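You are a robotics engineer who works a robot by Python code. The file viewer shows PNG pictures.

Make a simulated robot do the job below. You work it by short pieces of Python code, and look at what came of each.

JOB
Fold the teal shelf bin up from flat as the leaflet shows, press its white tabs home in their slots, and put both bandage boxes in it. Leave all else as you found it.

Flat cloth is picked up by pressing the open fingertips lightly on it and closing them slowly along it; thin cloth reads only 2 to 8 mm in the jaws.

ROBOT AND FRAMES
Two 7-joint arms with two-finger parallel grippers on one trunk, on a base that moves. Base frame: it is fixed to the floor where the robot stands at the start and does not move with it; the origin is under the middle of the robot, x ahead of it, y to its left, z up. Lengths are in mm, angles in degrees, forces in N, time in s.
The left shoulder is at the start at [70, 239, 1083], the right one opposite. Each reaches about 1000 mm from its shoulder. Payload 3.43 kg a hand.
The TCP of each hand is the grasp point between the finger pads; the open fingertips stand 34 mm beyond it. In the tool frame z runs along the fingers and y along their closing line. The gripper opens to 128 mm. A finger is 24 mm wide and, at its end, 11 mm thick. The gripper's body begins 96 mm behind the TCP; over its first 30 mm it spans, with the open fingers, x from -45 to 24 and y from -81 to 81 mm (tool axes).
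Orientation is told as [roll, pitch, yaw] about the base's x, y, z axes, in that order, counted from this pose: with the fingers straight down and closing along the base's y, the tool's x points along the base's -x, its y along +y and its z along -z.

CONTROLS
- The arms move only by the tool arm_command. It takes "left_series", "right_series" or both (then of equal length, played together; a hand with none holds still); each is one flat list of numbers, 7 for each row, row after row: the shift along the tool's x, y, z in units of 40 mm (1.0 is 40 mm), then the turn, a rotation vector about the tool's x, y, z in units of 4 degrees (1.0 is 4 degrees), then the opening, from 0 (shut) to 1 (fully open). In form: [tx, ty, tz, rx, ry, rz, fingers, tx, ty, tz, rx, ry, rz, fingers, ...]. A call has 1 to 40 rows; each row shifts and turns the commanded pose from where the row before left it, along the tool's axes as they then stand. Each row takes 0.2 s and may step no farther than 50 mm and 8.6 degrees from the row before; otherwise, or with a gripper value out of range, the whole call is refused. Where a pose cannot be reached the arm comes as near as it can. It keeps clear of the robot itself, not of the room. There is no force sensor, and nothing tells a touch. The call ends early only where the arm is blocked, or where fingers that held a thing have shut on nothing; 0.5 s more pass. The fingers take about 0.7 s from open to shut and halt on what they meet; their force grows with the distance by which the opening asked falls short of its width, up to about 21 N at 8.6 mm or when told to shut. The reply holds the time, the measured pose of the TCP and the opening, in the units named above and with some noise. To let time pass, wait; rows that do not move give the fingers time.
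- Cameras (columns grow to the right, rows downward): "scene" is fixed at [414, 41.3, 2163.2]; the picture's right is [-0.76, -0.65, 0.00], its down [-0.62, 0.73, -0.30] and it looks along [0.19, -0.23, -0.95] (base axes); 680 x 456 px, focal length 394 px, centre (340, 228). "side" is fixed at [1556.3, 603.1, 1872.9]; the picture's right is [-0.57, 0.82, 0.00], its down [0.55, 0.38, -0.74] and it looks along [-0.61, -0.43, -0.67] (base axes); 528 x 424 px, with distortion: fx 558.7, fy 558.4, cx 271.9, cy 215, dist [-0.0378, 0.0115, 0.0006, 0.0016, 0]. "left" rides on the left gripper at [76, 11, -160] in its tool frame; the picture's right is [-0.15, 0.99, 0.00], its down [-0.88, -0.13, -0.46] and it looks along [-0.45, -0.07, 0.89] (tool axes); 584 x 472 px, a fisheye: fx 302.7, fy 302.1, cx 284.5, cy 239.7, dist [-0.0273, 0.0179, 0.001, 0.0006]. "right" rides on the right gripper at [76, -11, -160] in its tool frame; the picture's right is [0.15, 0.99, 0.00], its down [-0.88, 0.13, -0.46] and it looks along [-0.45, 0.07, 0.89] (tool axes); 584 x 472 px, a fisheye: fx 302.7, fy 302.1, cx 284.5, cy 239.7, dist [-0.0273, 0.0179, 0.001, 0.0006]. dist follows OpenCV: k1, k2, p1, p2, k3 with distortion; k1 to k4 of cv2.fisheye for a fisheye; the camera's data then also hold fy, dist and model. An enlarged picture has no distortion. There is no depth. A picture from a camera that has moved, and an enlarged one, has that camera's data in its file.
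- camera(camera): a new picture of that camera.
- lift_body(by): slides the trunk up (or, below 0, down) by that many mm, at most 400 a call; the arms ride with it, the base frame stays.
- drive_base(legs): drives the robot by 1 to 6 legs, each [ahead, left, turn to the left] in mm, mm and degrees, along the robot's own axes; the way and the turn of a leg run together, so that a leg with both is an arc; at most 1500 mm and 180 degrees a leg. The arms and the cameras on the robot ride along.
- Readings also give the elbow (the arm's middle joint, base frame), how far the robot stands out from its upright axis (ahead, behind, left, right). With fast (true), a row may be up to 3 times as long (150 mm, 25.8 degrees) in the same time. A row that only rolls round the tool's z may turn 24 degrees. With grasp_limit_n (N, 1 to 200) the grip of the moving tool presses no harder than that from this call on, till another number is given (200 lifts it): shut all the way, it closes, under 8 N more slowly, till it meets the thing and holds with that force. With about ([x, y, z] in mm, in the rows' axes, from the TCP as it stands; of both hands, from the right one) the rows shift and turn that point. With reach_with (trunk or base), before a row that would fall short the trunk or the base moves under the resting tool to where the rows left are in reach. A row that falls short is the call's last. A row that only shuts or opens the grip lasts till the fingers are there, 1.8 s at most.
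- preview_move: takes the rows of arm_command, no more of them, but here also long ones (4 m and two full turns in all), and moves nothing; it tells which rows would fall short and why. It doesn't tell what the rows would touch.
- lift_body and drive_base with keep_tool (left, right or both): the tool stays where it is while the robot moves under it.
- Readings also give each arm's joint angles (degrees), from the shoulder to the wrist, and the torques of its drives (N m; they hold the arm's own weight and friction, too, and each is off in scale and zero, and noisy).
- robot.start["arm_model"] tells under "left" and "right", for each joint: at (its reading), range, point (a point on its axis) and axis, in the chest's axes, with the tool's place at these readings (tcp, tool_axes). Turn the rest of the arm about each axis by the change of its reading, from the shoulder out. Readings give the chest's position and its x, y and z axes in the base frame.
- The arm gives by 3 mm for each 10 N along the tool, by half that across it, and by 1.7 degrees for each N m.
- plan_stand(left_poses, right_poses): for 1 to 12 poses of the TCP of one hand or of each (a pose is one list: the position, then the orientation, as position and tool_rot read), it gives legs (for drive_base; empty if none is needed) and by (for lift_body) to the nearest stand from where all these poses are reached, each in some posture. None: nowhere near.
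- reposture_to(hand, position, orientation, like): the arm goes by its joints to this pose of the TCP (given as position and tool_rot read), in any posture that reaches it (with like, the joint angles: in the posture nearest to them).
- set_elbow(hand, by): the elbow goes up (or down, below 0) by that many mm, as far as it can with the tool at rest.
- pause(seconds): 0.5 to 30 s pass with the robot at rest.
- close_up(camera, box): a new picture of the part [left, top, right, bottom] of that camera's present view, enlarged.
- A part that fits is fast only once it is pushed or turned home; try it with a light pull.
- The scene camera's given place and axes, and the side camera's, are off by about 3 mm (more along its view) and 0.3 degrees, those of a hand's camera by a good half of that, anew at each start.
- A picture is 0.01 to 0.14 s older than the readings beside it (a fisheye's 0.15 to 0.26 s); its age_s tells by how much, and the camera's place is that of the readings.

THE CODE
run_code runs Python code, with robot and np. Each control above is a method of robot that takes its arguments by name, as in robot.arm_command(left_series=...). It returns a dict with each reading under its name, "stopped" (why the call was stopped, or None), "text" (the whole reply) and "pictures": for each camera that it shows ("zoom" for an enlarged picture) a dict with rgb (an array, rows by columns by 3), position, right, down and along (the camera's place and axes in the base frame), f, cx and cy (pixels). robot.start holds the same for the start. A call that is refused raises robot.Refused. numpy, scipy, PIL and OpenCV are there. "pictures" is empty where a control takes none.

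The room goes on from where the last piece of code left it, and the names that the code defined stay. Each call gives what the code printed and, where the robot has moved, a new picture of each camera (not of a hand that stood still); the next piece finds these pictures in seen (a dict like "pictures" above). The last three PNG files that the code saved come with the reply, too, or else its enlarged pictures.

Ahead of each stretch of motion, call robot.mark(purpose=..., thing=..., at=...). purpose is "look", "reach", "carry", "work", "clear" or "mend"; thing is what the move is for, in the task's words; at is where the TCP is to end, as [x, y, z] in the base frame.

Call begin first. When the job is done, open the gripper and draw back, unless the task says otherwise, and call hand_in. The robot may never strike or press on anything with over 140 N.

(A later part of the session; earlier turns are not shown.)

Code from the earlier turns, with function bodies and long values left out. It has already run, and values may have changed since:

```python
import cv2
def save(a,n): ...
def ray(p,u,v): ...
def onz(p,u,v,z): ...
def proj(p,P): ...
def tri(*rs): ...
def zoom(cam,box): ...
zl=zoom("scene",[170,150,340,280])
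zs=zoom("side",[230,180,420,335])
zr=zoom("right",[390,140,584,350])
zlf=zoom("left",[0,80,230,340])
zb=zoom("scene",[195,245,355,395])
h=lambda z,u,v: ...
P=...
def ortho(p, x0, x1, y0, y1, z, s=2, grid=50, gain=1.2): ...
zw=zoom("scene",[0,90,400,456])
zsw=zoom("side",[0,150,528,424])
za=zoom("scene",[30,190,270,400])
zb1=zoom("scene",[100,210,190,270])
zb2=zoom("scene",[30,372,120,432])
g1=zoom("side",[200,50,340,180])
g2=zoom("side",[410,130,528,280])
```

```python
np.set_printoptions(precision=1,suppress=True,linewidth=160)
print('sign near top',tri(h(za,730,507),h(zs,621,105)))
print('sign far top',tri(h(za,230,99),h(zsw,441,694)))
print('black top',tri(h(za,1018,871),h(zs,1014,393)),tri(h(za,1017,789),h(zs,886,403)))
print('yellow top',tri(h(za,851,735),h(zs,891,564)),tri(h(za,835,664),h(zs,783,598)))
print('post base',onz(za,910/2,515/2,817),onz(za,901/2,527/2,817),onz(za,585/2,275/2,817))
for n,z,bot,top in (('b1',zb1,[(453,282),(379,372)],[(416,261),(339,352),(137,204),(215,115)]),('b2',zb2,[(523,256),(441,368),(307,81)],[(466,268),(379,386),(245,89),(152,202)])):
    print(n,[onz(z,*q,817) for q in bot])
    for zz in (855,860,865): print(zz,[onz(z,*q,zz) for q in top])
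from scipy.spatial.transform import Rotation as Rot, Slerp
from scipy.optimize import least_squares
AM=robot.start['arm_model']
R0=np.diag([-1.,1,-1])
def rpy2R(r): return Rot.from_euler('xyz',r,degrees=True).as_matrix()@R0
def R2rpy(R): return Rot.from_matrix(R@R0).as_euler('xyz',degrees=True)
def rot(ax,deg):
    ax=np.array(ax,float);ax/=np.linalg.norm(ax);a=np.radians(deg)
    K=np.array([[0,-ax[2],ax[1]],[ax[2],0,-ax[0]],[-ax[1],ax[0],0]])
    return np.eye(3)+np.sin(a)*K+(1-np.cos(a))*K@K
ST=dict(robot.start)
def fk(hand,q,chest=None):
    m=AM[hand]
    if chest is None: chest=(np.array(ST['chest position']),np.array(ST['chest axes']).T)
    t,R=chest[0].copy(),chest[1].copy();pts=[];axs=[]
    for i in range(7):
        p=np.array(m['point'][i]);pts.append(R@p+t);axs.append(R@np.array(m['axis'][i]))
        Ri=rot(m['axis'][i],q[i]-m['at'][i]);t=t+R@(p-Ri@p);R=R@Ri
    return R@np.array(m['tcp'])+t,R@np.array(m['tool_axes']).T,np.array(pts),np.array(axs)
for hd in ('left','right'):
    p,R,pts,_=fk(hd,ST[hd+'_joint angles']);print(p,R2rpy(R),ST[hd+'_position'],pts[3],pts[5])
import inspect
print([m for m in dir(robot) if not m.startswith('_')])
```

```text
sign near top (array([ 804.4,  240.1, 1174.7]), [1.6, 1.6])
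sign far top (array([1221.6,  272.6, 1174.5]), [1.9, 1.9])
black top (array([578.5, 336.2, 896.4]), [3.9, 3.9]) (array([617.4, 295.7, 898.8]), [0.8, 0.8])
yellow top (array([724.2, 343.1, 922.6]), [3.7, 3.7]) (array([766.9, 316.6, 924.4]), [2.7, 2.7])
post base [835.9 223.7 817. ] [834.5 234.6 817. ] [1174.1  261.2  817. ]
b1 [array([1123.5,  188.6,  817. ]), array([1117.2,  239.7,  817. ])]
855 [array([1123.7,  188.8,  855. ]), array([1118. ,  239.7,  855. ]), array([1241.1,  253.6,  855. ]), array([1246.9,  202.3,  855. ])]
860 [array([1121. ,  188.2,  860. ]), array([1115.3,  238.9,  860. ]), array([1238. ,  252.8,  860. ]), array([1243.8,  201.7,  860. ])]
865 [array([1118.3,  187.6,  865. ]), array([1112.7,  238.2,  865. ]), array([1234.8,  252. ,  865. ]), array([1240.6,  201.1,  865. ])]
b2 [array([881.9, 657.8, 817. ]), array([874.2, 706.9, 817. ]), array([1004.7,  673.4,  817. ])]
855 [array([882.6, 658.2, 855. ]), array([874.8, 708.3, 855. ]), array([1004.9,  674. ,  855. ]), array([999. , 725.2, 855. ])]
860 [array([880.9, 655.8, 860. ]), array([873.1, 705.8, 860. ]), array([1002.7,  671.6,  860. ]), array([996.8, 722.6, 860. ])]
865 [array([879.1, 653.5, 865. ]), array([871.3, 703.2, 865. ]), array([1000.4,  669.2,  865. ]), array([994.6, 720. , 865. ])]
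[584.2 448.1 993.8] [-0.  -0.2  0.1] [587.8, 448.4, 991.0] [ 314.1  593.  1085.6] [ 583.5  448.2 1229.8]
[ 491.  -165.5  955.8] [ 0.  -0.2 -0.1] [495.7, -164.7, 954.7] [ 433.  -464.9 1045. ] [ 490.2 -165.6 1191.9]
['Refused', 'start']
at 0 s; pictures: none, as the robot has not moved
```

```python
U=lambda v: np.array(v,float)/np.linalg.norm(v)
ZT=817.5
BF=[np.array([654.6,104.4,ZT]),rot([0,0,1],4.57)]
def W(p): return BF[0]+BF[1]@np.array(p,float)
def Bc(p): return (np.array(p,float)-BF[0])@BF[1]
def frame(z,y):
    z=U(z);y=np.array(y,float);y=U(y-z*(y@z));return np.stack([np.cross(y,z),y,z],1)
def tipB(tip,z,y):
    R=BF[1]@frame(z,y);return (W(tip)-34*R[:,2],R)
def turn(pose,pt,ax,deg):
    Q=rot(ax,deg);return (pt+Q@(pose[0]-pt),Q@pose[1])
CMD={hd:(np.array(ST[hd+'_position'],float),rpy2R(ST[hd+'_tool_rot']),128.) for hd in ('left','right')}
def meas(hd): return (np.array(ST[hd+'_position'],float),rpy2R(ST[hd+'_tool_rot']),ST[hd+'_width'])
def rows(hd,poses,start=None):
    p,R,_=start or CMD[hd];out=[]
    for q,Q,w in poses:
        out+=list(R.T@(q-p)/40)+list(Rot.from_matrix(R.T@Q).as_rotvec(degrees=True)/4)+[float(np.clip(w/128,0,1))];p,R=q,Q
    return [float(x) for x in out]
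from scipy.interpolate import PchipInterpolator
from scipy.ndimage import gaussian_filter1d
def dense(wps,v=40.,w=7.,blend=0.0):
    # polyline through waypoints, sampled finely in units of rows
    out=[wps[0]]
    for a,b in zip(wps[:-1],wps[1:]):
        rv=Rot.from_matrix(a[1].T@b[1]).as_rotvec(degrees=True)
        c=max(np.linalg.norm(b[0]-a[0])/v,np.linalg.norm(rv)/w,abs(b[2]-a[2])/40,0.02);n=max(1,int(round(c*50)))
        for s in np.arange(1,n+1)/n:
            out.append((a[0]+(b[0]-a[0])*s,a[1]@Rot.from_rotvec(rv*s,degrees=True).as_matrix(),a[2]+(b[2]-a[2])*s))
    return out
def path(wps,v=40.,w=7.,n=None,blend=0.5):
    d=dense(wps,v,w);T=(len(d)-1)/50
    P=np.array([x[0] for x in d]);Rm=np.array([x[1] for x in d]).reshape(-1,9);G=np.array([x[2] for x in d])
    A=np.c_[P,Rm,G];pad=int(max(blend,0.2)*50*2)
    A=np.r_[np.repeat(A[:1],pad,0),A,np.repeat(A[-1:],pad,0)]
    S=gaussian_filter1d(A,max(blend,0.2)*50,axis=0,mode='nearest',truncate=2.0)
    n=max(n or 0,int(np.ceil((len(A)-1)/50)))
    out=[]
    for i in np.round(np.linspace(0,len(A)-1,n+1)[1:]).astype(int):
        u_,_,vt=np.linalg.svd(S[i,3:12].reshape(3,3));out.append((S[i,:3],u_@vt,max(0.,float(S[i,12]))))
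    out[-1]=wps[-1];return out
def report():
    for hd in ('left','right'):
        m=meas(hd);c=CMD[hd]
        print(hd,'pos',m[0],'rpy',ST[hd+'_tool_rot'],'w',m[2],'| err',m[0]-c[0],Rot.from_matrix(m[1]@c[1].T).as_rotvec(degrees=True),'| tipB',Bc(m[0]+34*m[1][:,2]))
        print('   q',ST[hd+'_joint angles'],'tau',ST[hd+'_joint torques'],'elbow',ST[hd+'_elbow'])
    print('t',ST['time'],'chest',ST['chest position'],'stopped',ST['stopped'])
def go(left=None,right=None,quiet=False,**kw):
    n=max(len(left or []),len(right or []));assert n<=40,n
    a={};seq={}
    for hd,s in (('left',left),('right',right)):
        if s: s=list(s)+[s[-1]]*(n-len(s));a[hd+'_series']=rows(hd,s);seq[hd]=s
    r=robot.arm_command(**a,**kw);ST.update(r)
    for hd,s in seq.items(): CMD[hd]=s[-1]
    if r['stopped']: print('STOPPED',r['text'])
    if not quiet: report()
    return r
def prev(left=None,right=None):
    n=max(len(left or []),len(right or []));a={}
    for hd,s in (('left',left),('right',right)):
        if s: a[hd+'_series']=rows(hd,list(s)+[s[-1]]*(n-len(s)))
    r=robot.preview_move(**a);print(r['text']);return r
def ik(hd,pose,q0,chest=None):
    q=np.array(q0,float);rg=np.array(AM[hd]['range'])
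    for it in range(40):
        p,R,pts,axs=fk(hd,q,chest)
        e=np.r_[(pose[0]-p)/300,Rot.from_matrix(pose[1]@R.T).as_rotvec()]
        if np.linalg.norm(e)<1e-4: break
        J=np.r_[np.cross(axs,p-pts).T/300,axs.T];free=np.ones(7,bool)
        for k in range(3):
            Jf=J*free;dq=np.degrees(Jf.T@np.linalg.solve(Jf@Jf.T+1e-4*np.eye(6),e))
            bad=((q<=rg[:,0])&(dq<0))|((q>=rg[:,1])&(dq>0))
            if not bad.any(): break
            free&=~bad
        dq*=min(1,10/max(abs(dq).max(),1e-9));q=np.clip(q+dq,rg[:,0],rg[:,1])
    return q,np.linalg.norm(e),pts
sd,cd=lambda a:np.sin(np.radians(a)),lambda a:np.cos(np.radians(a))
Lg=tipB([-158,116,1.5],[sd(20),-cd(20),0],[0,0,-1])
Lpre=(Lg[0]-65*Lg[1][:,2],Lg[1])
hingeP=W([0,96.5,1.5]);uax=BF[1][:,0];vax=BF[1][:,1]
Rp=tipB([25,-30,12],[sd(22)*cd(45),cd(22)*cd(45),-sd(45)],[-cd(22),sd(22),0])
print(Lg[0],R2rpy(Lg[1]),Rp[0],R2rpy(Rp[1]))
Lmid=(np.array([450,380,930.]),turn(Lg,hingeP,uax,45)[1])
Ls=[(*Lmid,60),(*Lpre,40),(*Lg,40)]+[(*turn(Lg,hingeP,uax,a),0) for a in range(15,136,15)]
r=prev(left=Ls);print(r.keys())
r=prev(right=[(Rp[0]+[0,0,30],Rp[1],0),(*Rp,0)])
for dz in (0,100,200):
    ch=(np.array(ST['chest position'])+[0,0,dz],np.eye(3));q=ST['left_joint angles'];print(dz)
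    for s in Ls:
        q,e,pts=ik('left',s,q,ch);print(q,round(e,3),pts[3])
    print('R',*ik('right',Rp,ST['right_joint angles'],ch)[:2])
```

```text
[473.7 238.4 819. ] [-90.    0.   24.6] [674.7  53.5 853.5] [ -0.  -45.   72.6]
left hand would fall short: row 2, 3, 4, 5, 6 (row 2: joint 5 at its end (1 is at the shoulder); short by 64.0 mm and 21.0 degrees; another posture of the arm reaches the last pose; with reach_with the robot looks for a place from which the rows are in reach)
dict_keys(['stopped', 'text', 'left hand would fall short', 'pictures'])
every row is in reach
0
[ 59.1  98.2 -62.3 126.9 122.1 -44.9  28.8] 0.0 [  49.4  667.9 1113.1]
[ 120.6  103.4 -147.   126.7  164.   -32.7  -14.6] 0.287 [  12.8  660.7 1018. ]
[ 119.8   94.8 -147.   132.7  164.   -20.   -11. ] 0.383 [  67.7  668.2 1051.1]
[ 31.5  79.6 -60.7 125.5 163.2 -17.3 -17.9] 0.0 [ 138.4  656.1 1002.3]
[ 69.3  81.2 -92.2 132.3 102.5 -16.2  45.2] 0.0 [ 160.8  658.1 1048.2]
[ 77.8  77.2 -90.9 137.8  74.9 -35.2  76.4] 0.0 [ 193.3  650.3 1056.7]
[ 84.1  68.9 -89.2 141.2  69.4 -56.4  87.3] 0.0 [ 253.6  627.6 1065.7]
[ 89.9  57.4 -90.3 142.   69.5 -75.5  94.5] 0.0 [ 327.7  583.2 1084.1]
[ 94.3  44.8 -93.6 140.2  72.1 -90.7 100.2] 0.0 [ 395.6  518.4 1107.4]
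[  96.8   32.5  -98.1  135.9   76.  -102.5  104.1] 0.0 [ 445.7  443.  1124.9]
[  97.3   21.5 -103.3  129.9   80.1 -111.9  106.2] 0.0 [ 477.1  367.1 1129.9]
[ 100.1   10.5 -113.2  122.7   85.6 -115.   106.9] 0.0 [ 491.5  287.9 1147.2]
R [ 64.3  22.1 -60.5  93.8  75.1 -65.1 -11.7] 1.1633184044410824e-05
100
[ 49.8  95.3 -70.3 124.9 119.6 -32.4  18.9] 0.0 [  69.6  669.2 1197.8]
[-11.1  60.8 -21.3 102.7 164.  -46.6 -30.6] 0.0 [ 57.7 608.2 962.5]
[ -2.6  56.5 -28.6 105.3 158.7 -38.8 -26.1] 0.0 [ 87.5 588.6 933. ]
[  6.9  67.5 -40.2 115.3 147.5 -23.9 -14.8] 0.0 [ 116.9  627.7 1004.7]
[ 44.   75.6 -79.  124.4 108.5 -11.4  27.2] 0.0 [ 169.9  646.8 1089.1]
[ 53.8  73.6 -81.6 131.9  61.5 -29.3  75.5] 0.0 [ 195.3  641.7 1098.3]
[ 59.3  66.9 -79.7 137.2  54.2 -53.6  85.2] 0.0 [ 242.8  621.2 1088.1]
[ 65.5  56.6 -81.5 139.4  52.9 -76.6  90.7] 0.0 [ 311.3  579.5 1079.9]
[ 70.6  44.7 -85.6 138.1  54.1 -96.   95.1] 0.0 [ 379.5  518.  1078.2]
[  73.6   33.2  -90.6  133.5   56.8 -111.    98.5] 0.0 [ 430.7  447.1 1078.2]
[  82.4   21.8 -104.9  126.4   64.6 -114.5  104.9] 0.0 [ 474.5  369.3 1122.4]
[  88.     9.6 -117.6  117.6   73.7 -114.7  107.9] 0.0 [ 496.   283.  1155.2]
R [ 58.5  22.5 -66.2  89.3  73.  -55.6 -17.2] 2.0151154626399617e-07
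200
[ 40.   89.  -74.4 118.7 121.9 -23.    6.6] 0.0 [ 101.1  667.6 1259.7]
[ -4.4  53.2 -31.6  86.3 164.  -54.9 -39.3] 0.0 [  77.5  572.9 1012. ]
[  0.5  49.  -35.5  88.9 160.4 -47.7 -36.6] 0.0 [ 99.7 550.9 988.5]
[  5.1  58.6 -43.2 101.5 151.1 -30.  -28.2] 0.0 [ 115.6  593.8 1044.2]
[ 28.9  67.8 -71.9 112.8 130.9 -11.2  -5. ] 0.0 [ 170.8  625.  1122.2]
[  91.6   57.1 -147.   122.2  139.2   16.3    0.4] 0.0 [ 317.9  589.8 1263.9]
[  91.6   52.5 -147.   126.4  164.    28.   -25.7] 0.133 [ 345.   568.9 1264.7]
[  86.9   49.1 -147.   130.6  164.    45.5  -33. ] 0.333 [ 361.5  552.1 1241.2]
[  81.1   45.8 -147.   135.8  164.    66.4  -42.9] 0.51 [ 372.9  534.8 1209.5]
[  77.2   63.1 -137.   140.8  164.    89.3  -81.1] 0.949 [ 236.3  627.9 1205. ]
[   6.6   -5.   -29.8  117.7  137.3  115.  -172. ] 0.078 [147.9 186.3 864.2]
[   7.7   -6.9  -35.7  106.6  123.4  115.  -172. ] 0.083 [153.6 169.5 867.9]
R [ 54.   21.1 -71.9  80.6  74.4 -45.6 -25.3] 9.053064340105093e-05
at 0 s; pictures: scene, side
```

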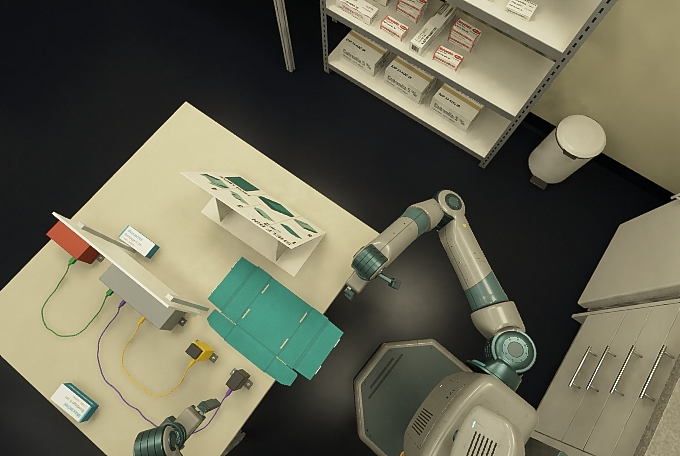

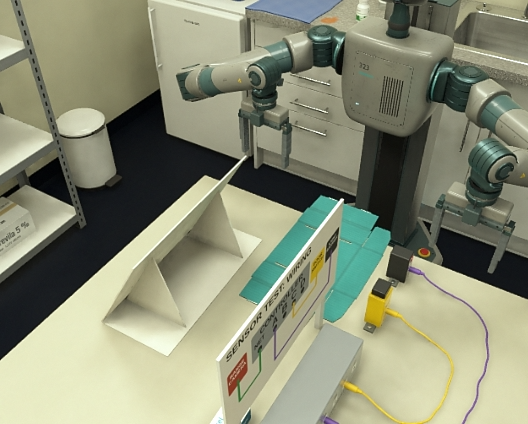

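```python
BF0=[BF[0].copy(),BF[1].copy()]
def obb0(lo,hi,R=None):
    lo=np.array(lo,float);hi=np.array(hi,float);return (BF0[0]+BF0[1]@((lo+hi)/2),BF0[1],(hi-lo)/2)
a_=np.array([0,-186,263.]);b_=np.array([0,-341,0.]);dl=U(a_-b_)
OBS={'table':obb0([-133,-452,-30],[800,625,0]),'black':obb0([-62,184,0],[-14,242,83]),'yellow':obb0([83,195,0],[135,238,108]),
'sign':obb0([158,118,60],[582,130,360]),'post':obb0([188,107,0],[204,123,360]),'post2':obb0([528,105,0],[546,123,360]),'ctrl':obb0([238,165,0],[520,250,70]),
'leaf':(BF0[0]+BF0[1]@((a_+b_)/2+[235,0,0]),BF0[1]@np.stack([[1,0,0],np.cross(dl,[1,0,0]),dl],1),np.array([213,3,np.linalg.norm(a_-b_)/2])),
'gusset':obb0([105,-340,0],[112,-150,90]),'gussetb':obb0([105,-290,90],[112,-185,200]),'leafbase':obb0([23,-342,0],[447,-140,3])}
def boxpts(lo,hi,st=8):
    g=[np.linspace(l,h_,max(2,int((h_-l)/st)+1)) for l,h_ in zip(lo,hi)];P=np.stack(np.meshgrid(*g,indexing='ij'),-1).reshape(-1,3)
    return P[((P==np.array(lo))|(P==np.array(hi))).any(1)]
BODY=np.r_[boxpts([-26,-70,-160],[26,70,-96],12),boxpts([-47,-20,-140],[-24,20,-96],12),boxpts([-38,-38,-200],[38,38,-160],15),boxpts([38,-22,-180],[92,22,-148],10)]
def grippts(pose):
    p,R,w=pose;f=np.r_[boxpts([-12,w/2,-10],[12,w/2+11,34],6),boxpts([-12,w/2,-120],[12,w/2+17,-10],10)]
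    return np.r_[f,f*[1,-1,1],BODY]@R.T+p
def dobb(P,o):
    d=np.abs((P-o[0])@o[1])-o[2];return np.linalg.norm(np.maximum(d,0),axis=1)+np.minimum(d.max(1),0)
from scipy.spatial import cKDTree
def check(left=None,right=None,extra={},chest=None,q0=None,thr=40):
    n=max(len(left or []),len(right or []));res={};q={hd:(q0 or {}).get(hd,ST[hd+'_joint angles']) for hd in ('left','right')};ql={'left':[],'right':[]}
    for i in range(n):
        S={}
        for hd,s in (('left',left),('right',right)):
            ps=s[min(i,len(s)-1)] if s else CMD[hd]
            q[hd],e,pts=ik(hd,ps,q[hd],chest);ql[hd].append(q[hd])
            if e>0.01: res[(hd,'IK')]=(-e,i)
            G=grippts(ps);A=np.r_[np.linspace(pts[3],pts[5],14),np.linspace(pts[2],pts[3],10)];S[hd]=(G,A)
            if not s: continue
            for k,o in {**OBS,**extra}.items():
                for nm,d in (('grip',dobb(G,o).min()),('arm',dobb(A,o).min()-55)):
                    if d<res.get((hd,nm,k),(1e9,))[0]: res[(hd,nm,k)]=(round(float(d),1),i)
        for nm,a,b,r_ in (('gg',0,0,0),('ga',0,1,55),('ag',1,0,55),('aa',1,1,110)):
            d=cKDTree(S['left'][a]).query(S['right'][b])[0].min()-r_
            if d<res.get(nm,(1e9,))[0]: res[nm]=(round(float(d),1),i)
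    print({k:v for k,v in res.items() if v[0]<thr})
    for hd,s in (('left',left),('right',right)):
        if s: print(hd,'n',len(s),'q min',np.min(ql[hd],0),'max',np.max(ql[hd],0))
    return q
Lg=tipB([-158,116,1.5],[sd(8),-cd(8),0],[0,0,-1])
L30=turn(Lg,hingeP,uax,30)
Lpre=(L30[0]+70*vax+np.array([0,0,10])-8*uax,L30[1])
Ls=path([CMD['left'],(Lpre[0]+[0,30,70],turn(Lg,hingeP,uax,45)[1],80),(*Lpre,72),(*L30,72)])
Lf=path([(*turn(Lg,hingeP,uax,a),0) for a in range(30,131,5)])
Rs=path([CMD['right'],(Rp[0]+[-25,-10,50],Rp[1],0),(*Rp,0)])
prev(left=Ls+Lf,right=Rs);check(Ls+Lf,Rs);
```

```text
every row is in reach
{('left', 'grip', 'table'): (13.1, 12), ('right', 'grip', 'table'): (3.5, 15), ('right', 'grip', 'leaf'): (25.0, 12), ('right', 'arm', 'leaf'): (14.1, 15)}
left n 30 q min [  46.8   15.8 -106.    93.9   83.5 -115.    16.4] max [ 97.6  85.9 -53.5 132.5 133.6 -37.  101.2]
right n 16 q min [  63.5   21.6  -60.    93.8   72.7 -114.8  -12. ] max [ 81.3  35.  -57.4 120.   96.  -66.4  83.4]
at 0 s; pictures: scene, side
```

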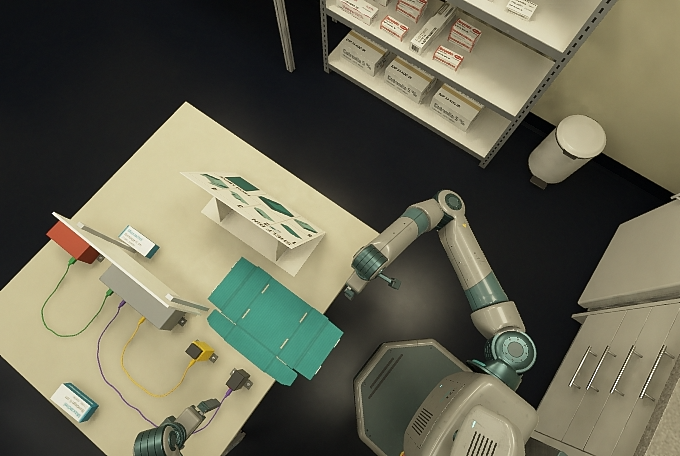

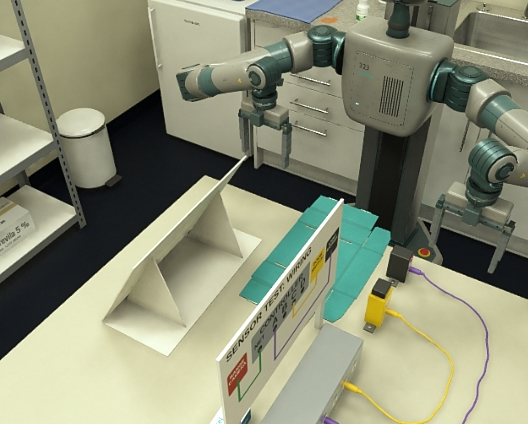

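```python
Rp=tipB([15,-22,12],[sd(22)*cd(47),cd(22)*cd(47),-sd(47)],[-cd(22),sd(22),0])
Rpre=(Rp[0]+[-5,-3,22],Rp[1],14)
Rs=path([CMD['right'],(Rp[0]+[-25,-10,50],Rp[1],14),Rpre])
Ls=path([CMD['left'],(Lpre[0]+[0,30,70],turn(Lg,hingeP,uax,45)[1],80),(*Lpre,72)],n=len(Rs))
check(Ls,Rs)
robot.mark(purpose="reach",thing="teal shelf bin: its floor (right hand) and the overhanging ear of its back wall (left hand)",at=[float(x) for x in L30[0]])
r=go(Ls,Rs);print(r['text'])
```

```text
{('left', 'grip', 'table'): (20.6, 12), ('right', 'grip', 'table'): (25.8, 14), ('right', 'grip', 'leaf'): (35.6, 11), ('right', 'arm', 'leaf'): (26.3, 14)}
left n 15 q min [  46.1   59.1  -62.2   93.5   90.2 -114.7   11.9] max [ 86.7  85.9 -53.8 121.7 137.1 -42.5  42.7]
right n 15 q min [  65.9   21.2  -60.    96.7   72.7 -114.8   -7.5] max [ 81.3  35.  -58.3 120.   96.  -69.9  83.4]
left pos [466.2 301.5 855.9] rpy [-60.2, -4.0, 11.4] w 72.3 | err [-1.3 -1.2  0.3] [ 0.  -0.  -0.1] | tipB [-167.4  182.3   21.5]
   q [55.4, 85.5, -71.5, 120.4, 138.3, -41.3, 11.1] tau [11.76, 13.11, 5.19, 0.85, 0.37, 0.45, 0.06] elbow [129.9, 664.3, 1056.7]
right pos [658.6  58.4 876.3] rpy [0.1, -43.3, 72.5] w 13.7 | err [-0.8 -0.1 -0.1] [ 0.3 -0.  -0. ] | tipB [  9.  -24.5  34.1]
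   q [72.9, 24.8, -70.0, 97.8, 79.1, -60.9, -4.6] tau [23.87, 1.43, 10.47, 2.74, -0.12, 0.85, 0.07] elbow [456.7, -392.8, 974.4]
t 4.8 chest [4.4, 0.5, 1081.8] stopped None
time: 4.8
left_position: [466.2, 301.5, 855.9]
left_tool_rot: [-60.2, -4.0, 11.4]
left_width: 72.3
left_joint angles: [55.4, 85.5, -71.5, 120.4, 138.3, -41.3, 11.1]
left_joint torques: [11.76, 13.11, 5.19, 0.85, 0.37, 0.45, 0.06]
left_elbow: [129.9, 664.3, 1056.7]
right_position: [658.6, 58.4, 876.3]
right_tool_rot: [0.1, -43.3, 72.5]
right_width: 13.7
right_joint angles: [72.9, 24.8, -70.0, 97.8, 79.1, -60.9, -4.6]
right_joint torques: [23.87, 1.43, 10.47, 2.74, -0.12, 0.85, 0.07]
right_elbow: [456.7, -392.8, 974.4]
left joints allow a turn about the tool's z of: [180.0, -160.0]
right joints allow a turn about the tool's z of: [180.0, -170.0]
trunk travel left (down, up): [-563.0, 377.0]
robot x, y, heading: [-0.2, -1.4, -0.0]
stands out: [707.0, 299.0, 740.0, 468.0]
chest position: [4.4, 0.5, 1081.8]
chest axes: [[1.0, 0.0, -0.0035], [0.0, 1.0, -0.0015], [0.0035, 0.0015, 1.0]]
at 5 s; pictures: scene, right, left, side
```

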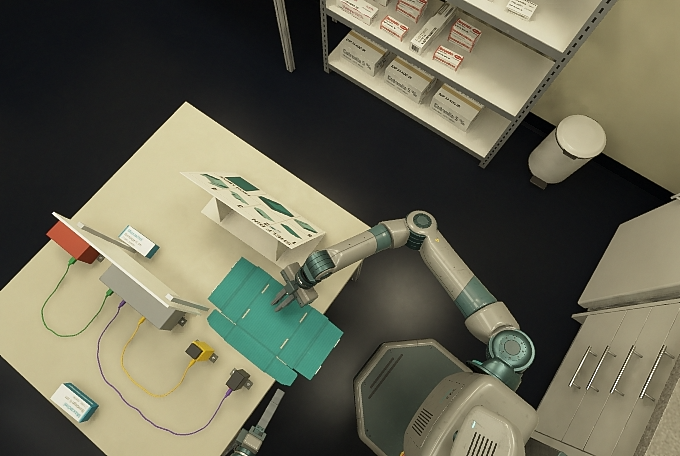

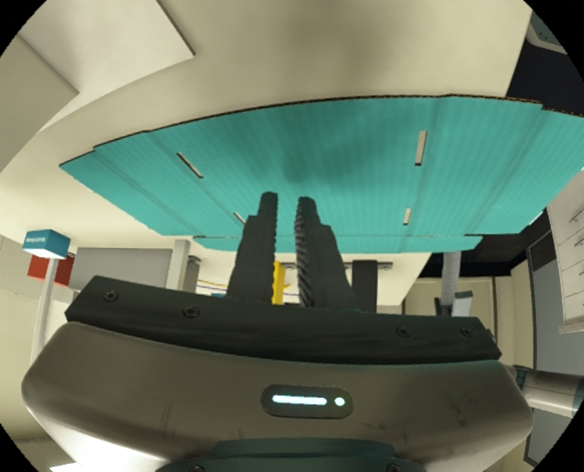

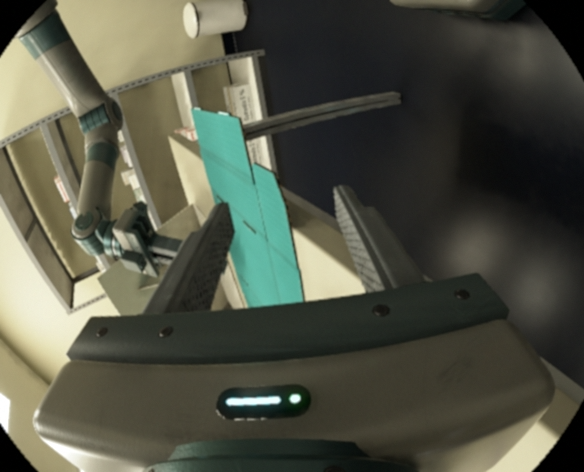

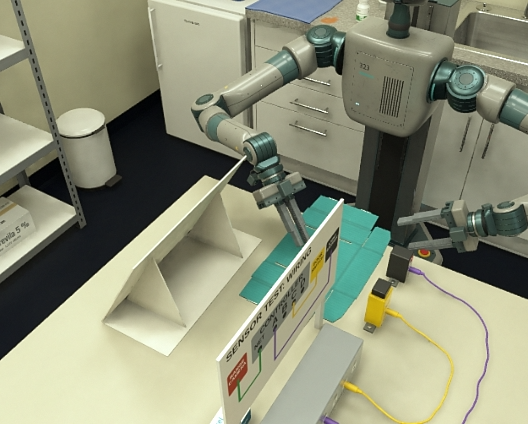

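```python
S1=dict(seen)
def big(z,n,s=2): save(cv2.resize(z['rgb'],None,fx=s,fy=s,interpolation=cv2.INTER_CUBIC),n)
r1=zoom("right",[370,80,550,260]);big(r1,'a.png')
r2=zoom("right",[110,100,280,260]);big(r2,'b.png')
l1=zoom("left",[170,95,330,255]);big(l1,'c.png')
```

```text
at 5 s; pictures: a.png, b.png, c.png
```

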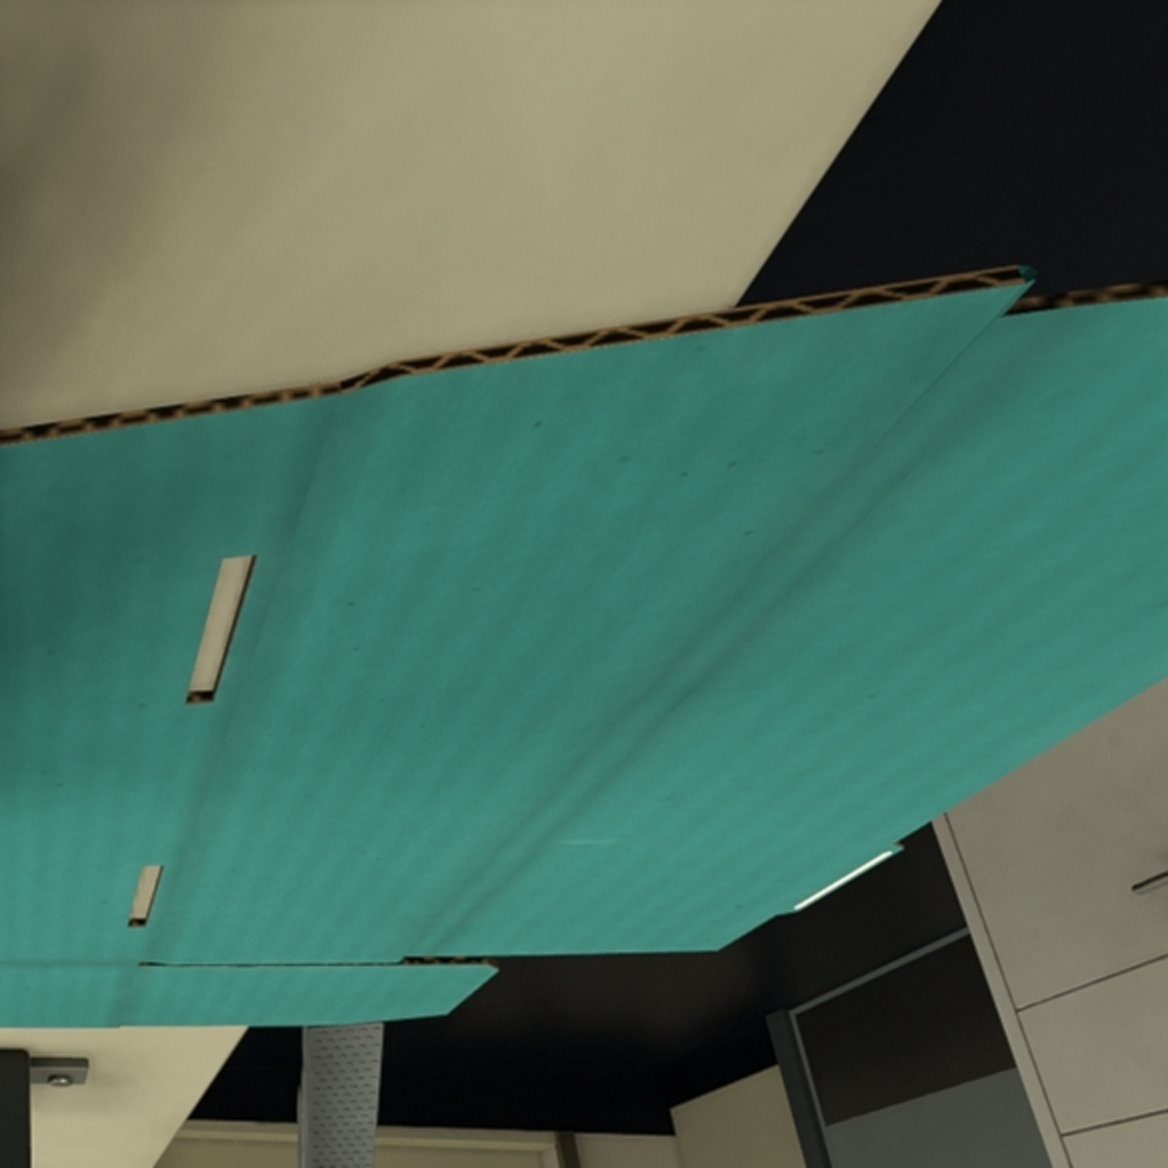

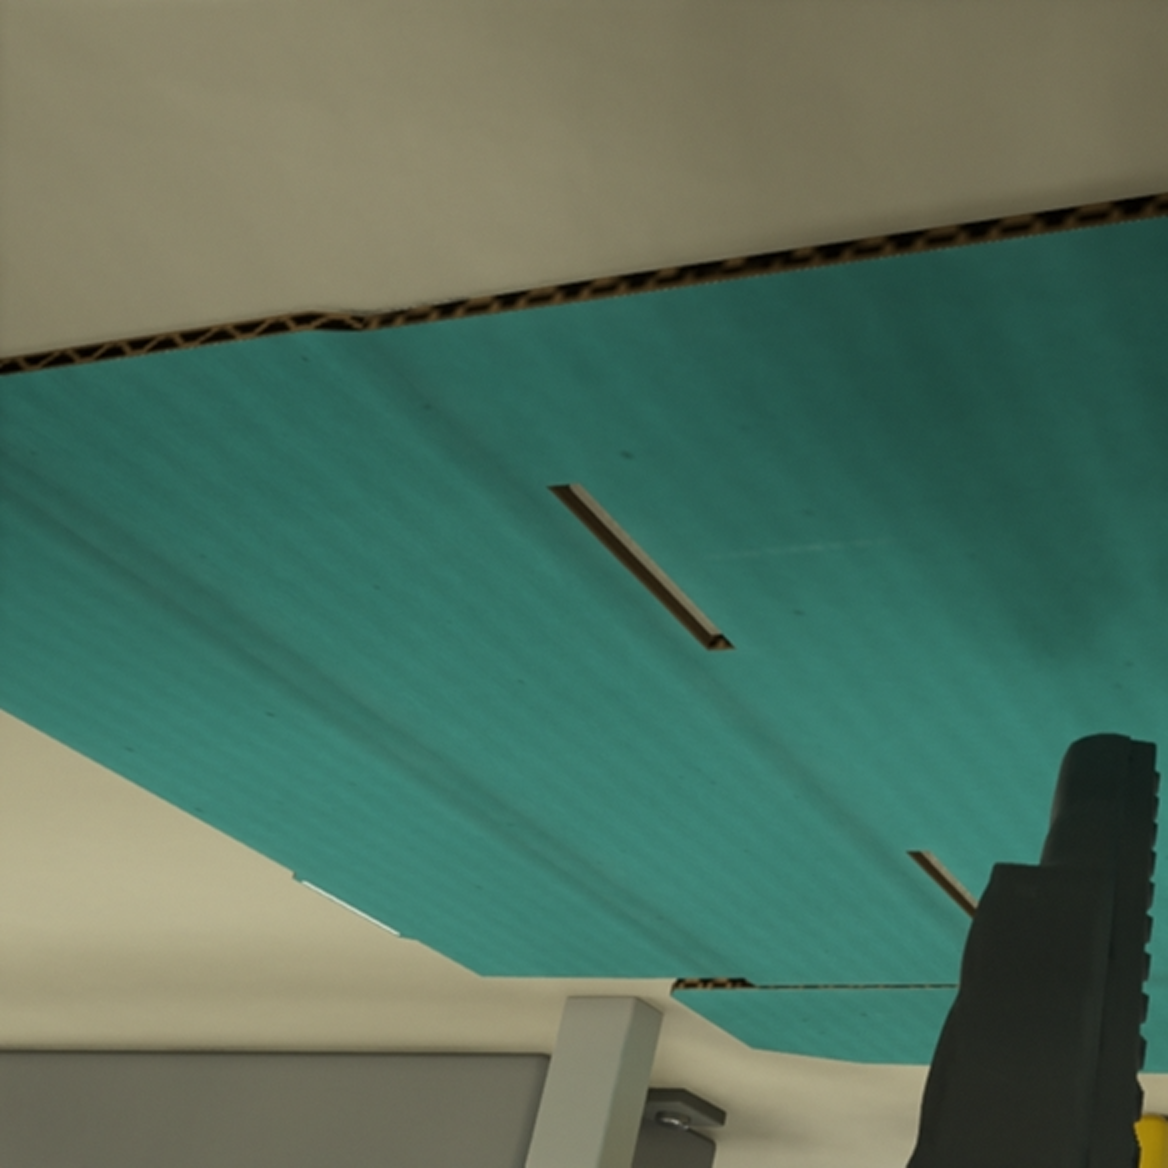

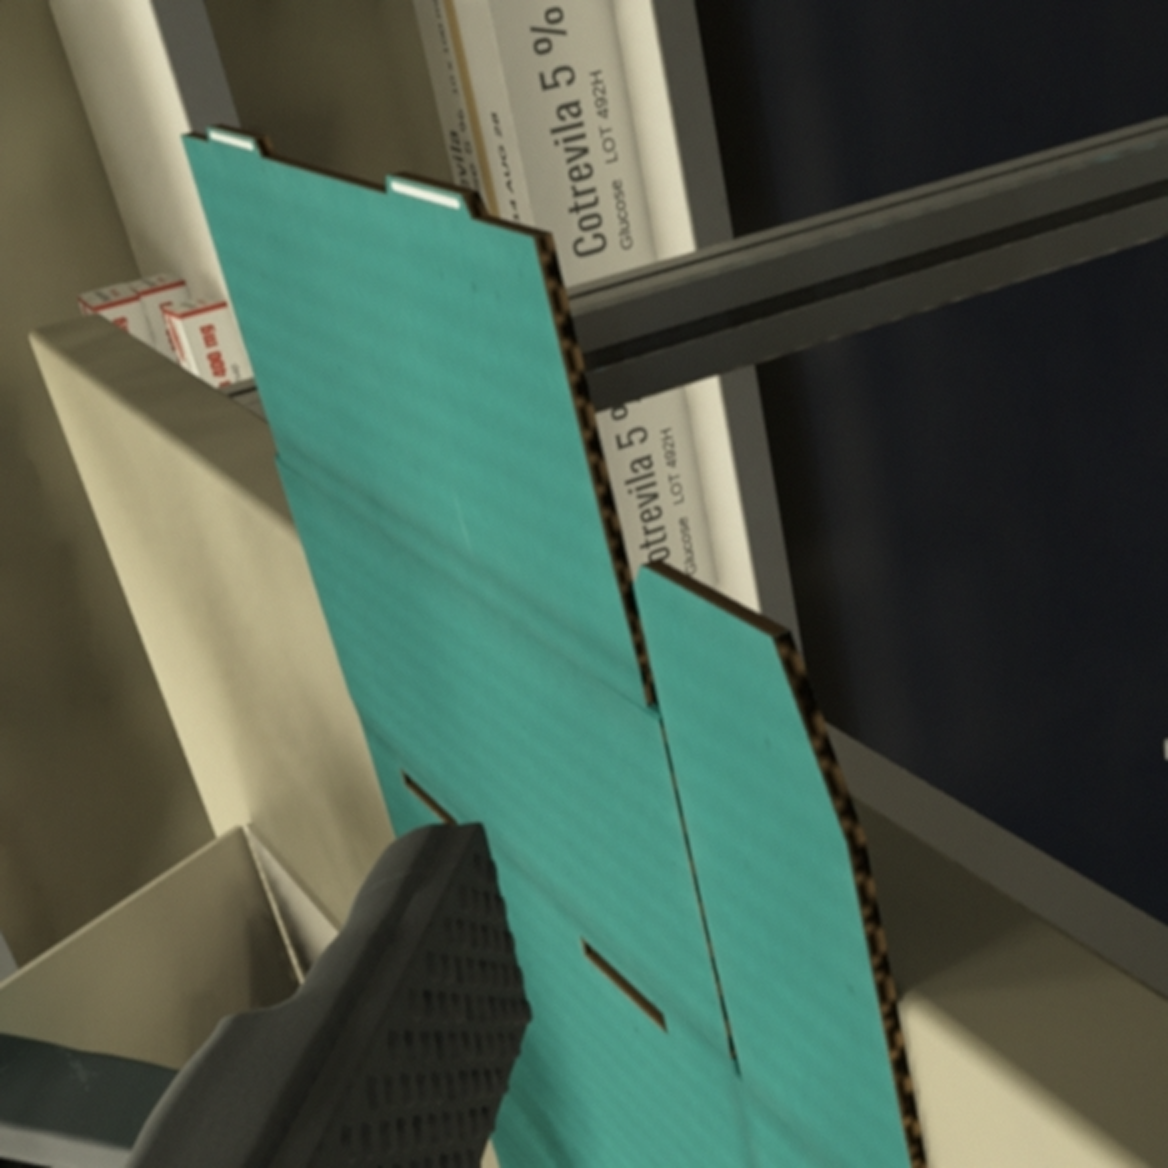

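```python
H=lambda c,z,u,v:(c,z,u/2,v/2)
OB={
'flapFront':[('scene',zb,547.5,267),H('side',zs,505,84),H('right',zr,205,268),H('left',zlf,38,329),H('left',l1,182,135)],
'flapBack':[('scene',zb,447,411),H('side',zs,821,199),H('right',zr,757,307),H('left',zlf,470,199),H('left',l1,535,237),H('right',r1,718,950)],
'earTip':[('scene',zb,387,428),H('side',zs,884,282),H('right',zr,821,440),H('left',zlf,671,297),H('left',l1,773,637),H('right',r1,447,1015)],
'notch':[('scene',zb,501,224),H('side',zs,433,151),H('right',zr,122,463),H('left',zlf,178,518),H('left',l1,275,457),H('right',r1,1033,280)],
'cut':[('scene',zb,344,339),H('side',zs,729,363),H('right',zr,565,653),H('left',zlf,703,568),H('left',l1,739,1074),H('right',r1,141,963)],
'farflapFront':[('scene',zb,240,36),H('side',zs,56,630)],
'farflapBack':[('scene',zb,135,162),H('right',r2,482,976)],
'farear':[('scene',zb,133,224),H('side',zs,570,778),H('right',r2,753,1048)],
'slotNFf':[('scene',zb,435.5,207.5),H('side',zs,419,248),H('left',zlf,366,660),H('right',r1,240,556),H('left',l1,404,775)],
'slotNFb':[('scene',zb,416.5,233.5),H('right',zr,233,641),H('left',zlf,437,644),H('right',r1,200,702)],
'slotNBf':[('scene',zb,378,285.5),H('right',zr,398,652),H('left',zlf,571,610),H('right',r1,153,866),H('left',l1,584,944)],
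'slotNBb':[('scene',zb,358,313),H('side',zs,671,345),H('right',zr,488,657),H('left',zlf,648,593),H('right',r1,137,926),H('left',l1,666,1026)],
'slotFFf':[('scene',zb,319.5,120),H('side',zs,254,453),H('left',zlf,594,941),H('right',r2,563,486)],
'slotFFb':[('scene',zb,301,145),H('left',zlf,657,931),H('right',r2,722,649)],
'slotFBf':[('scene',zb,261,195),H('right',r2,917,852)],
'leafbase':[('scene',zb,399,97),H('side',zs,185,327),H('left',zlf,407,885),H('left',l1,245,825)],
'leafTL':[('scene',zl,473,346),H('side',zsw,494,290)],'leafTR':[('scene',zl,77,77),H('side',zsw,272,515)],
'lb2':[('scene',zl,150,217),H('side',zsw,339,687)],'sn':[H('scene',za,730,507),H('side',zs,621,105)],'sf':[H('scene',za,230,99),H('side',zsw,441,694)],
}
cams=['scene','side','left','right'];CAL={c:np.zeros(6) for c in cams}
def cal(c,z,x=None):
    x=CAL[c] if x is None else x;R=np.stack([z['right'],z['down'],z['along']],1);Q=R@Rot.from_rotvec(x[3:],degrees=True).as_matrix()
    return {**z,'position':np.array(z['position'])+R@x[:3],'right':Q[:,0],'down':Q[:,1],'along':Q[:,2]}
names=list(OB);X0=np.array([tri(*[ray(z,u,v) for c,z,u,v in OB[n]])[0] for n in names])
def resid(x):
    C=x[:24].reshape(4,6);X=x[25:].reshape(-1,3);r=[]
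    for i,(n,P_) in enumerate(zip(names,X)):
        for c,z,u,v in OB[n]:
            zc=cal(c,z,C[cams.index(c)]);o,d=ray(zc,u,v);D=np.linalg.norm(P_-o);r+=list(np.cross(P_-o,d)/(0.35+0.0004*D))
        if i<15: r.append((P_[2]-x[24])/(0.2 if 'slot' in n else 1.0))
    for i in range(4): r+=list(C[i]/(np.array([3,3,5,.3,.3,.3])*(1 if i<2 else .55)))
    return np.array(r)
s=least_squares(resid,np.r_[np.zeros(24),820,X0.ravel()]);print(s.cost,len(s.fun))
for i,c in enumerate(cams): CAL[c]=s.x[6*i:6*i+6];print(c,np.round(CAL[c],2).tolist())
print('top',s.x[24]);XP=dict(zip(names,s.x[25:].reshape(-1,3)))
for n in names: print(n,XP[n],Bc(XP[n]))
l1c=cal('left',l1);o,d=h(l1c,790,632);t=(XP['earTip'][:2]-o[:2])@d[:2]/(d[:2]@d[:2]);print('ear bottom',o+t*d)
def Z(c,box): return cal(c,zoom(c,box))
```

```text
4039.8905930196497 276
scene [-2.49, 6.82, -14.2, 0.15, 0.38, 1.19]
side [-8.18, -10.39, -2.39, 0.11, 0.29, 1.6]
left [-6.68, -11.52, -18.28, -2.76, 1.09, 0.66]
right [-4.81, 4.12, -8.91, 0.18, 0.05, 0.28]
top 828.2846873919979
flapFront [441.7  -1.6 824.7] [-220.6  -88.7    7.2]
flapBack [426.  179.2 826.3] [-221.9   92.8    8.8]
earTip [464.4 232.  826.7] [-179.4  142.3    9.2]
notch [509.5  -5.5 826.2] [-153.4  -98.     8.7]
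cut [560.8 195.2 827.5] [-86.3  97.9  10. ]
farflapFront [875.2  20.8 829. ] [ 213.2 -100.9   11.5]
farflapBack [863.9 202.8 829.1] [216.5  81.4  11.6]
farear [819.5 251.2 828.4] [176.1 133.2  10.9]
slotNFf [578.   28.2 828. ] [-82.5 -69.9  10.5]
slotNFb [573.7  62.4 828.2] [-84.  -35.5  10.7]
slotNBf [569.9 130.6 828. ] [-82.3  32.9  10.5]
slotNBb [567.3 166.6 828.1] [-82.1  69.   10.6]
slotFFf [739.9  34.6 828.9] [ 79.5 -76.4  11.4]
slotFFb [738.   70.6 828.8] [ 80.5 -40.3  11.3]
slotFBf [733.4 138.9 828.3] [81.3 28.1 10.8]
leafbase [671.1 -51.6 838.3] [   4.1 -156.9   20.8]
leafTL [ 687.5  -79.6 1095.5] [  18.2 -186.   278. ]
leafTR [1106.4  -43.2 1097. ] [ 438.6 -183.1  279.5]
lb2 [1104.3   -5.6  835.1] [ 439.5 -145.5   17.6]
sn [ 805.4  238.7 1186.2] [161.1 121.9 368.7]
sf [1221.4  262.  1188.9] [577.6 111.9 371.4]
ear bottom [463.2 231.2 823.3]
at 5 s; pictures: none, as the robot has not moved
```

```python
OB['leafbase']=OB['leafbase'][:3]
X0=np.array([tri(*[ray(z,u,v) for c,z,u,v in OB[n]])[0] for n in names])
s=least_squares(resid,np.r_[np.zeros(24),820,X0.ravel()],loss='soft_l1');print(s.cost,len(s.fun),abs(s.fun).max())
for i,c in enumerate(cams): CAL[c]=s.x[6*i:6*i+6];print(c,np.round(CAL[c],2).tolist())
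print('top',s.x[24]);XP=dict(zip(names,s.x[25:].reshape(-1,3)))
for n in names: print(n,XP[n],Bc(XP[n]))
l1c=cal('left',l1);o,d=h(l1c,790,632);t=(XP['earTip'][:2]-o[:2])@d[:2]/(d[:2]@d[:2]);print('ear bottom',o+t*d)
zbc=cal('scene',zb)
def orthoB(p,u0,u1,v0,v1,z,s=3,grid=20,gain=1.4):
    q={**p,'position':Bc(p['position']),'right':p['right']@BF[1],'down':p['down']@BF[1],'along':p['along']@BF[1]}
    return ortho(q,u0,u1,v0,v1,z,s,grid,gain)
save(orthoB(zbc,-230,230,-110,170,s.x[24]-ZT),'a.png')
```

```text
22.87801343355151 273 1.6586747382564817
scene [-0.7, -0.12, -2.93, -0.22, -0.09, 0.08]
side [1.07, -2.27, 4.24, 0.07, 0.01, 0.06]
left [0.36, -1.09, -3.27, 0.08, 0.01, -0.08]
right [-0.18, 0.81, -3.72, 0.03, -0.01, 0.16]
top 823.8737567588123
flapFront [440.6  -2.3 823.9] [-221.9  -89.3    6.4]
flapBack [426.5 178.4 823.9] [-221.5   92.     6.4]
earTip [464.2 232.  824. ] [-179.7  142.4    6.5]
notch [508.   -4.5 823.9] [-154.8  -96.8    6.4]
cut [558.4 195.8 823.7] [-88.6  98.8   6.2]
farflapFront [876.5  31.1 823.4] [215.4 -90.7   5.9]
farflapBack [862.4 210.4 824.2] [215.6  89.1   6.7]
farear [817.  258.5 823.8] [174.1 140.7   6.3]
slotNFf [575.3  29.2 823.8] [-85.  -68.6   6.3]
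slotNFb [572.5  65.3 823.9] [-85.  -32.5   6.4]
slotNBf [567.4 131.4 823.9] [-84.8  33.8   6.4]
slotNBb [564.8 167.4 823.9] [-84.5  70.    6.4]
slotFFf [738.4  41.6 823.9] [ 78.5 -69.3   6.4]
slotFFb [735.6  77.7 823.9] [ 78.6 -33.    6.4]
slotFBf [731.1 144.6 823.8] [79.4 34.   6.3]
leafbase [689.4 -34.2 823.3] [  23.6 -140.9    5.8]
leafTL [ 692.7  -76.3 1085.7] [  23.6 -183.2  268.2]
leafTR [1110.5  -30.6 1085.8] [ 443.7 -170.9  268.3]
lb2 [1105.6    9.5  825.6] [ 442.  -130.6    8.1]
sn [ 803.8  242.6 1179.6] [159.7 125.9 362.1]
sf [1219.1  275.  1180.7] [576.3 125.  363.2]
ear bottom [464.2 232.1 821.7]
at 5 s; pictures: a.png
```

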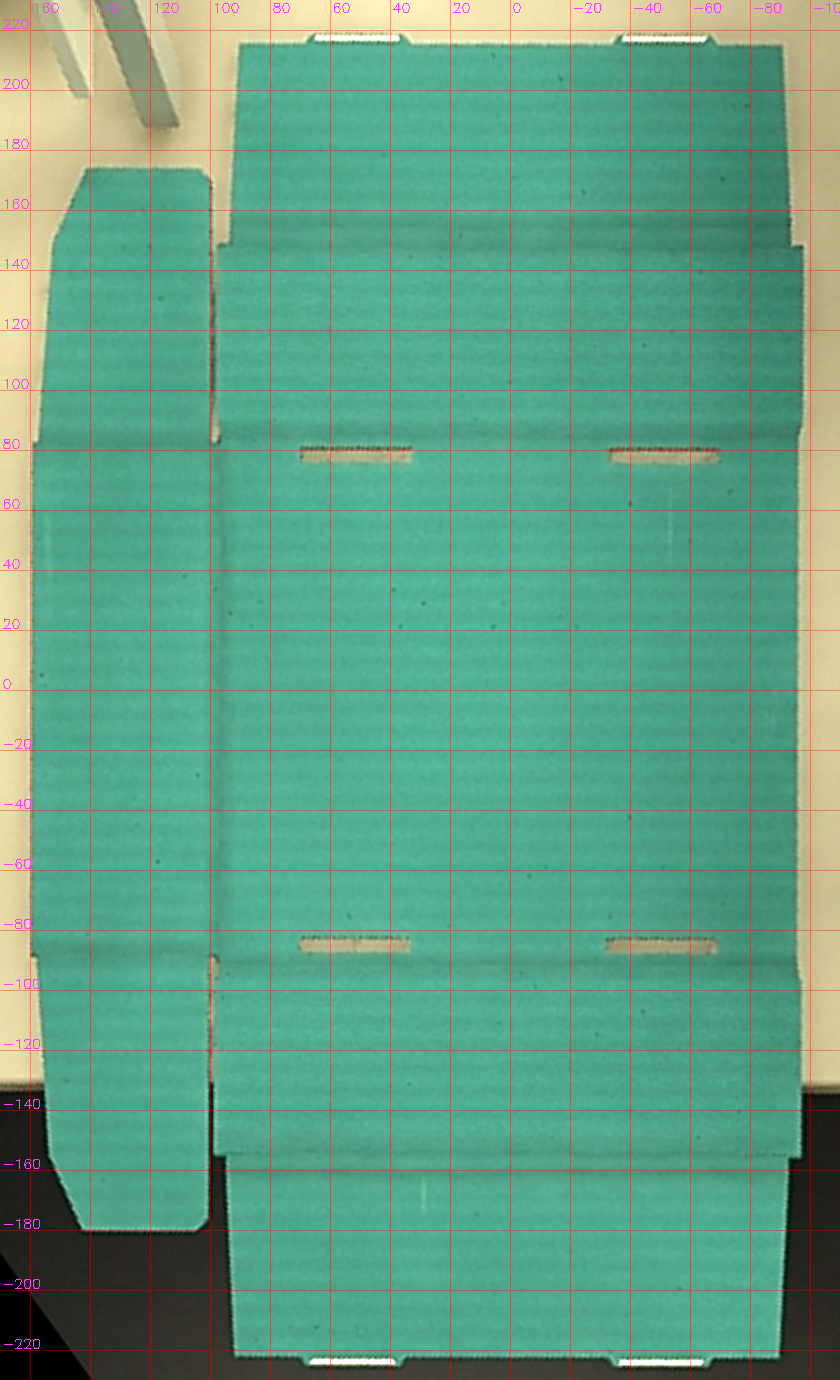

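```python
c_=W([-3.0,0.4,0]);ZT=821.4
BF=[np.array([c_[0],c_[1],ZT]),rot([0,0,1],4.4)];uax=BF[1][:,0];vax=BF[1][:,1]
OBS={k:(o[0]+[0,0,4.5 if k!='table' else 3.9]+(4*vax if k in('leaf','sign') else 0),o[1],o[2]) for k,o in OBS.items()}
hingeP=W([0,96,1.5])
Rp=tipB([17,-22,6.0],[sd(22)*cd(47),cd(22)*cd(47),-sd(47)],[-cd(22),sd(22),0])
Lg=tipB([-156,116,1.3],[sd(8),-cd(8),0],[0,0,-1]);L30=turn(Lg,hingeP,uax,30)
Rs=path([CMD['right'],(Rp[0]+[0,0,10],Rp[1],14),(*Rp,14)],v=8)
Ls=path([CMD['left'],(L30[0]+35*vax,L30[1],72),(*L30,72)],v=25,n=len(Rs))
check(Ls,Rs)
r=go(Ls,Rs)
```

```text
{('left', 'grip', 'table'): (13.7, 4), ('right', 'grip', 'table'): (-2.2, 5), ('right', 'arm', 'leaf'): (24.2, 3)}
left n 6 q min [ 55.4  77.6 -73.8 119.4 125.5 -41.6  11. ] max [ 58.2  84.7 -71.6 123.6 138.2 -35.3  25.7]
right n 6 q min [ 71.2  23.7 -71.   95.4  77.9 -61.   -6.1] max [ 73.   24.2 -70.2  96.7  79.2 -59.4  -5.1]
left pos [479.4 235.3 849.6] rpy [-60.2, -4.0, 11.4] w 72.3 | err [-1.   0.9  0. ] [ 0.  -0.   0.1] | tipB [-156.9  114.4   11.3]
   q [59.8, 78.1, -75.6, 124.4, 125.5, -34.5, 25.9] tau [13.26, 10.08, 5.12, 0.88, 0.14, 0.54, 0.07] elbow [176.7, 651.5, 1031.2]
right pos [661.9  60.9 855.7] rpy [-0.1, -43.5, 72.6] w 13.7 | err [-1.3 -0.9  3.4] [ 0.5 -0.2  0.1] | tipB [ 15.7 -22.6   9.6]
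   q [71.1, 24.4, -70.5, 96.6, 77.8, -59.3, -5.9] tau [20.53, 1.19, 7.06, 1.14, -0.13, 0.06, -0.05] elbow [455.0, -387.8, 964.5]
t 6.3 chest [3.3, 0.4, 1083.6] stopped None
at 6 s; pictures: scene, right, left, side
```

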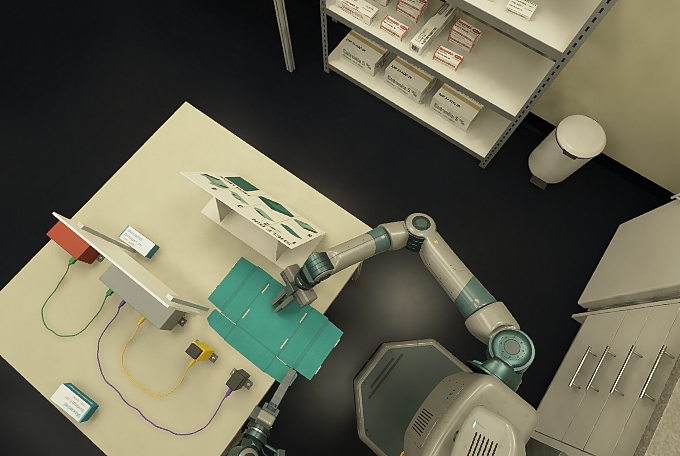

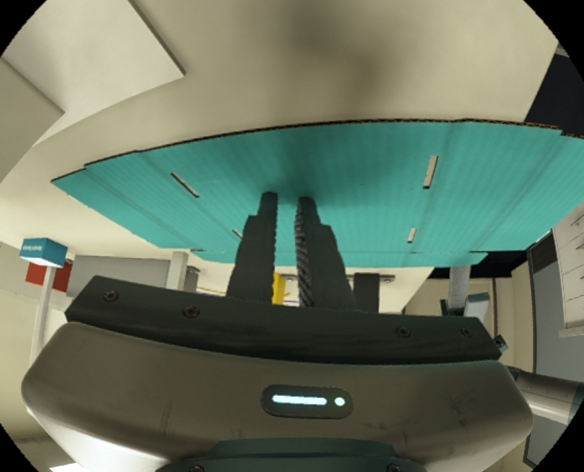

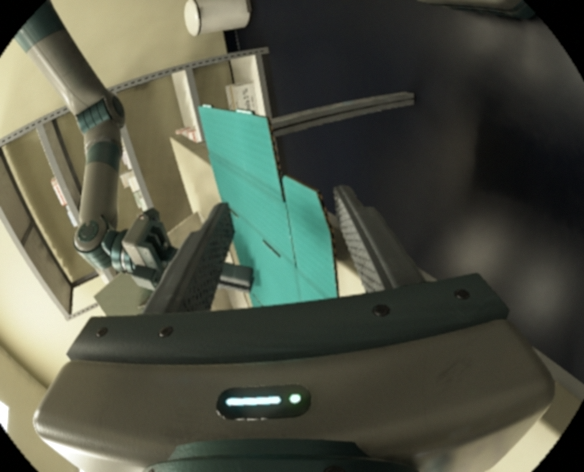

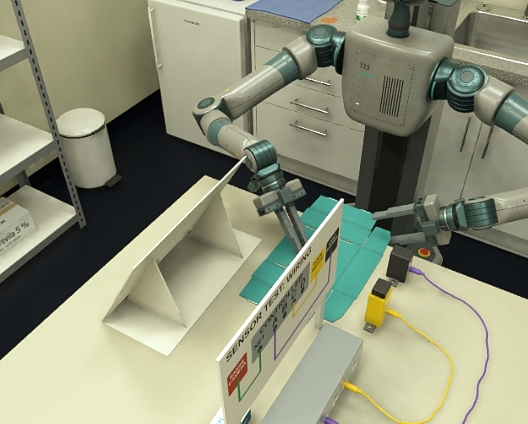

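```python
robot.mark(purpose="work",thing="teal shelf bin: fold the back wall up",at=[float(x) for x in turn(Lg,hingeP,uax,110)[0]])
Rs=[(Rp[0]+[0,0,-d],Rp[1],14) for d in (2.5,5,5,5,5,5)]
Ls=[(*L30,w) for w in (60,46,32,20,10,4)]
r=go(Ls,Rs)
```

```text
left pos [480.1 234.3 849.6] rpy [-60.6, -3.8, 11.3] w 4.9 | err [-0.3 -0.1  0. ] [-0.4  0.1 -0.1] | tipB [-156.4  113.2   11.5]
   q [59.4, 78.0, -75.4, 124.1, 126.5, -34.6, 24.8] tau [13.45, 9.57, 5.53, 1.21, 0.3, 0.58, -0.08] elbow [176.8, 652.5, 1029.0]
right pos [662.1  60.6 855.4] rpy [-0.3, -44.1, 72.8] w 13.7 | err [-1.1 -1.2  8.1] [ 1.  -0.5  0.2] | tipB [ 16.  -22.7   9.6]
   q [70.7, 24.6, -70.4, 96.8, 77.6, -58.7, -6.1] tau [16.37, 1.67, 2.48, 0.51, -0.26, -1.58, -0.01] elbow [452.1, -389.1, 963.2]
t 8.5 chest [2.8, 1.4, 1083.5] stopped None
at 9 s; pictures: scene, left, side
```

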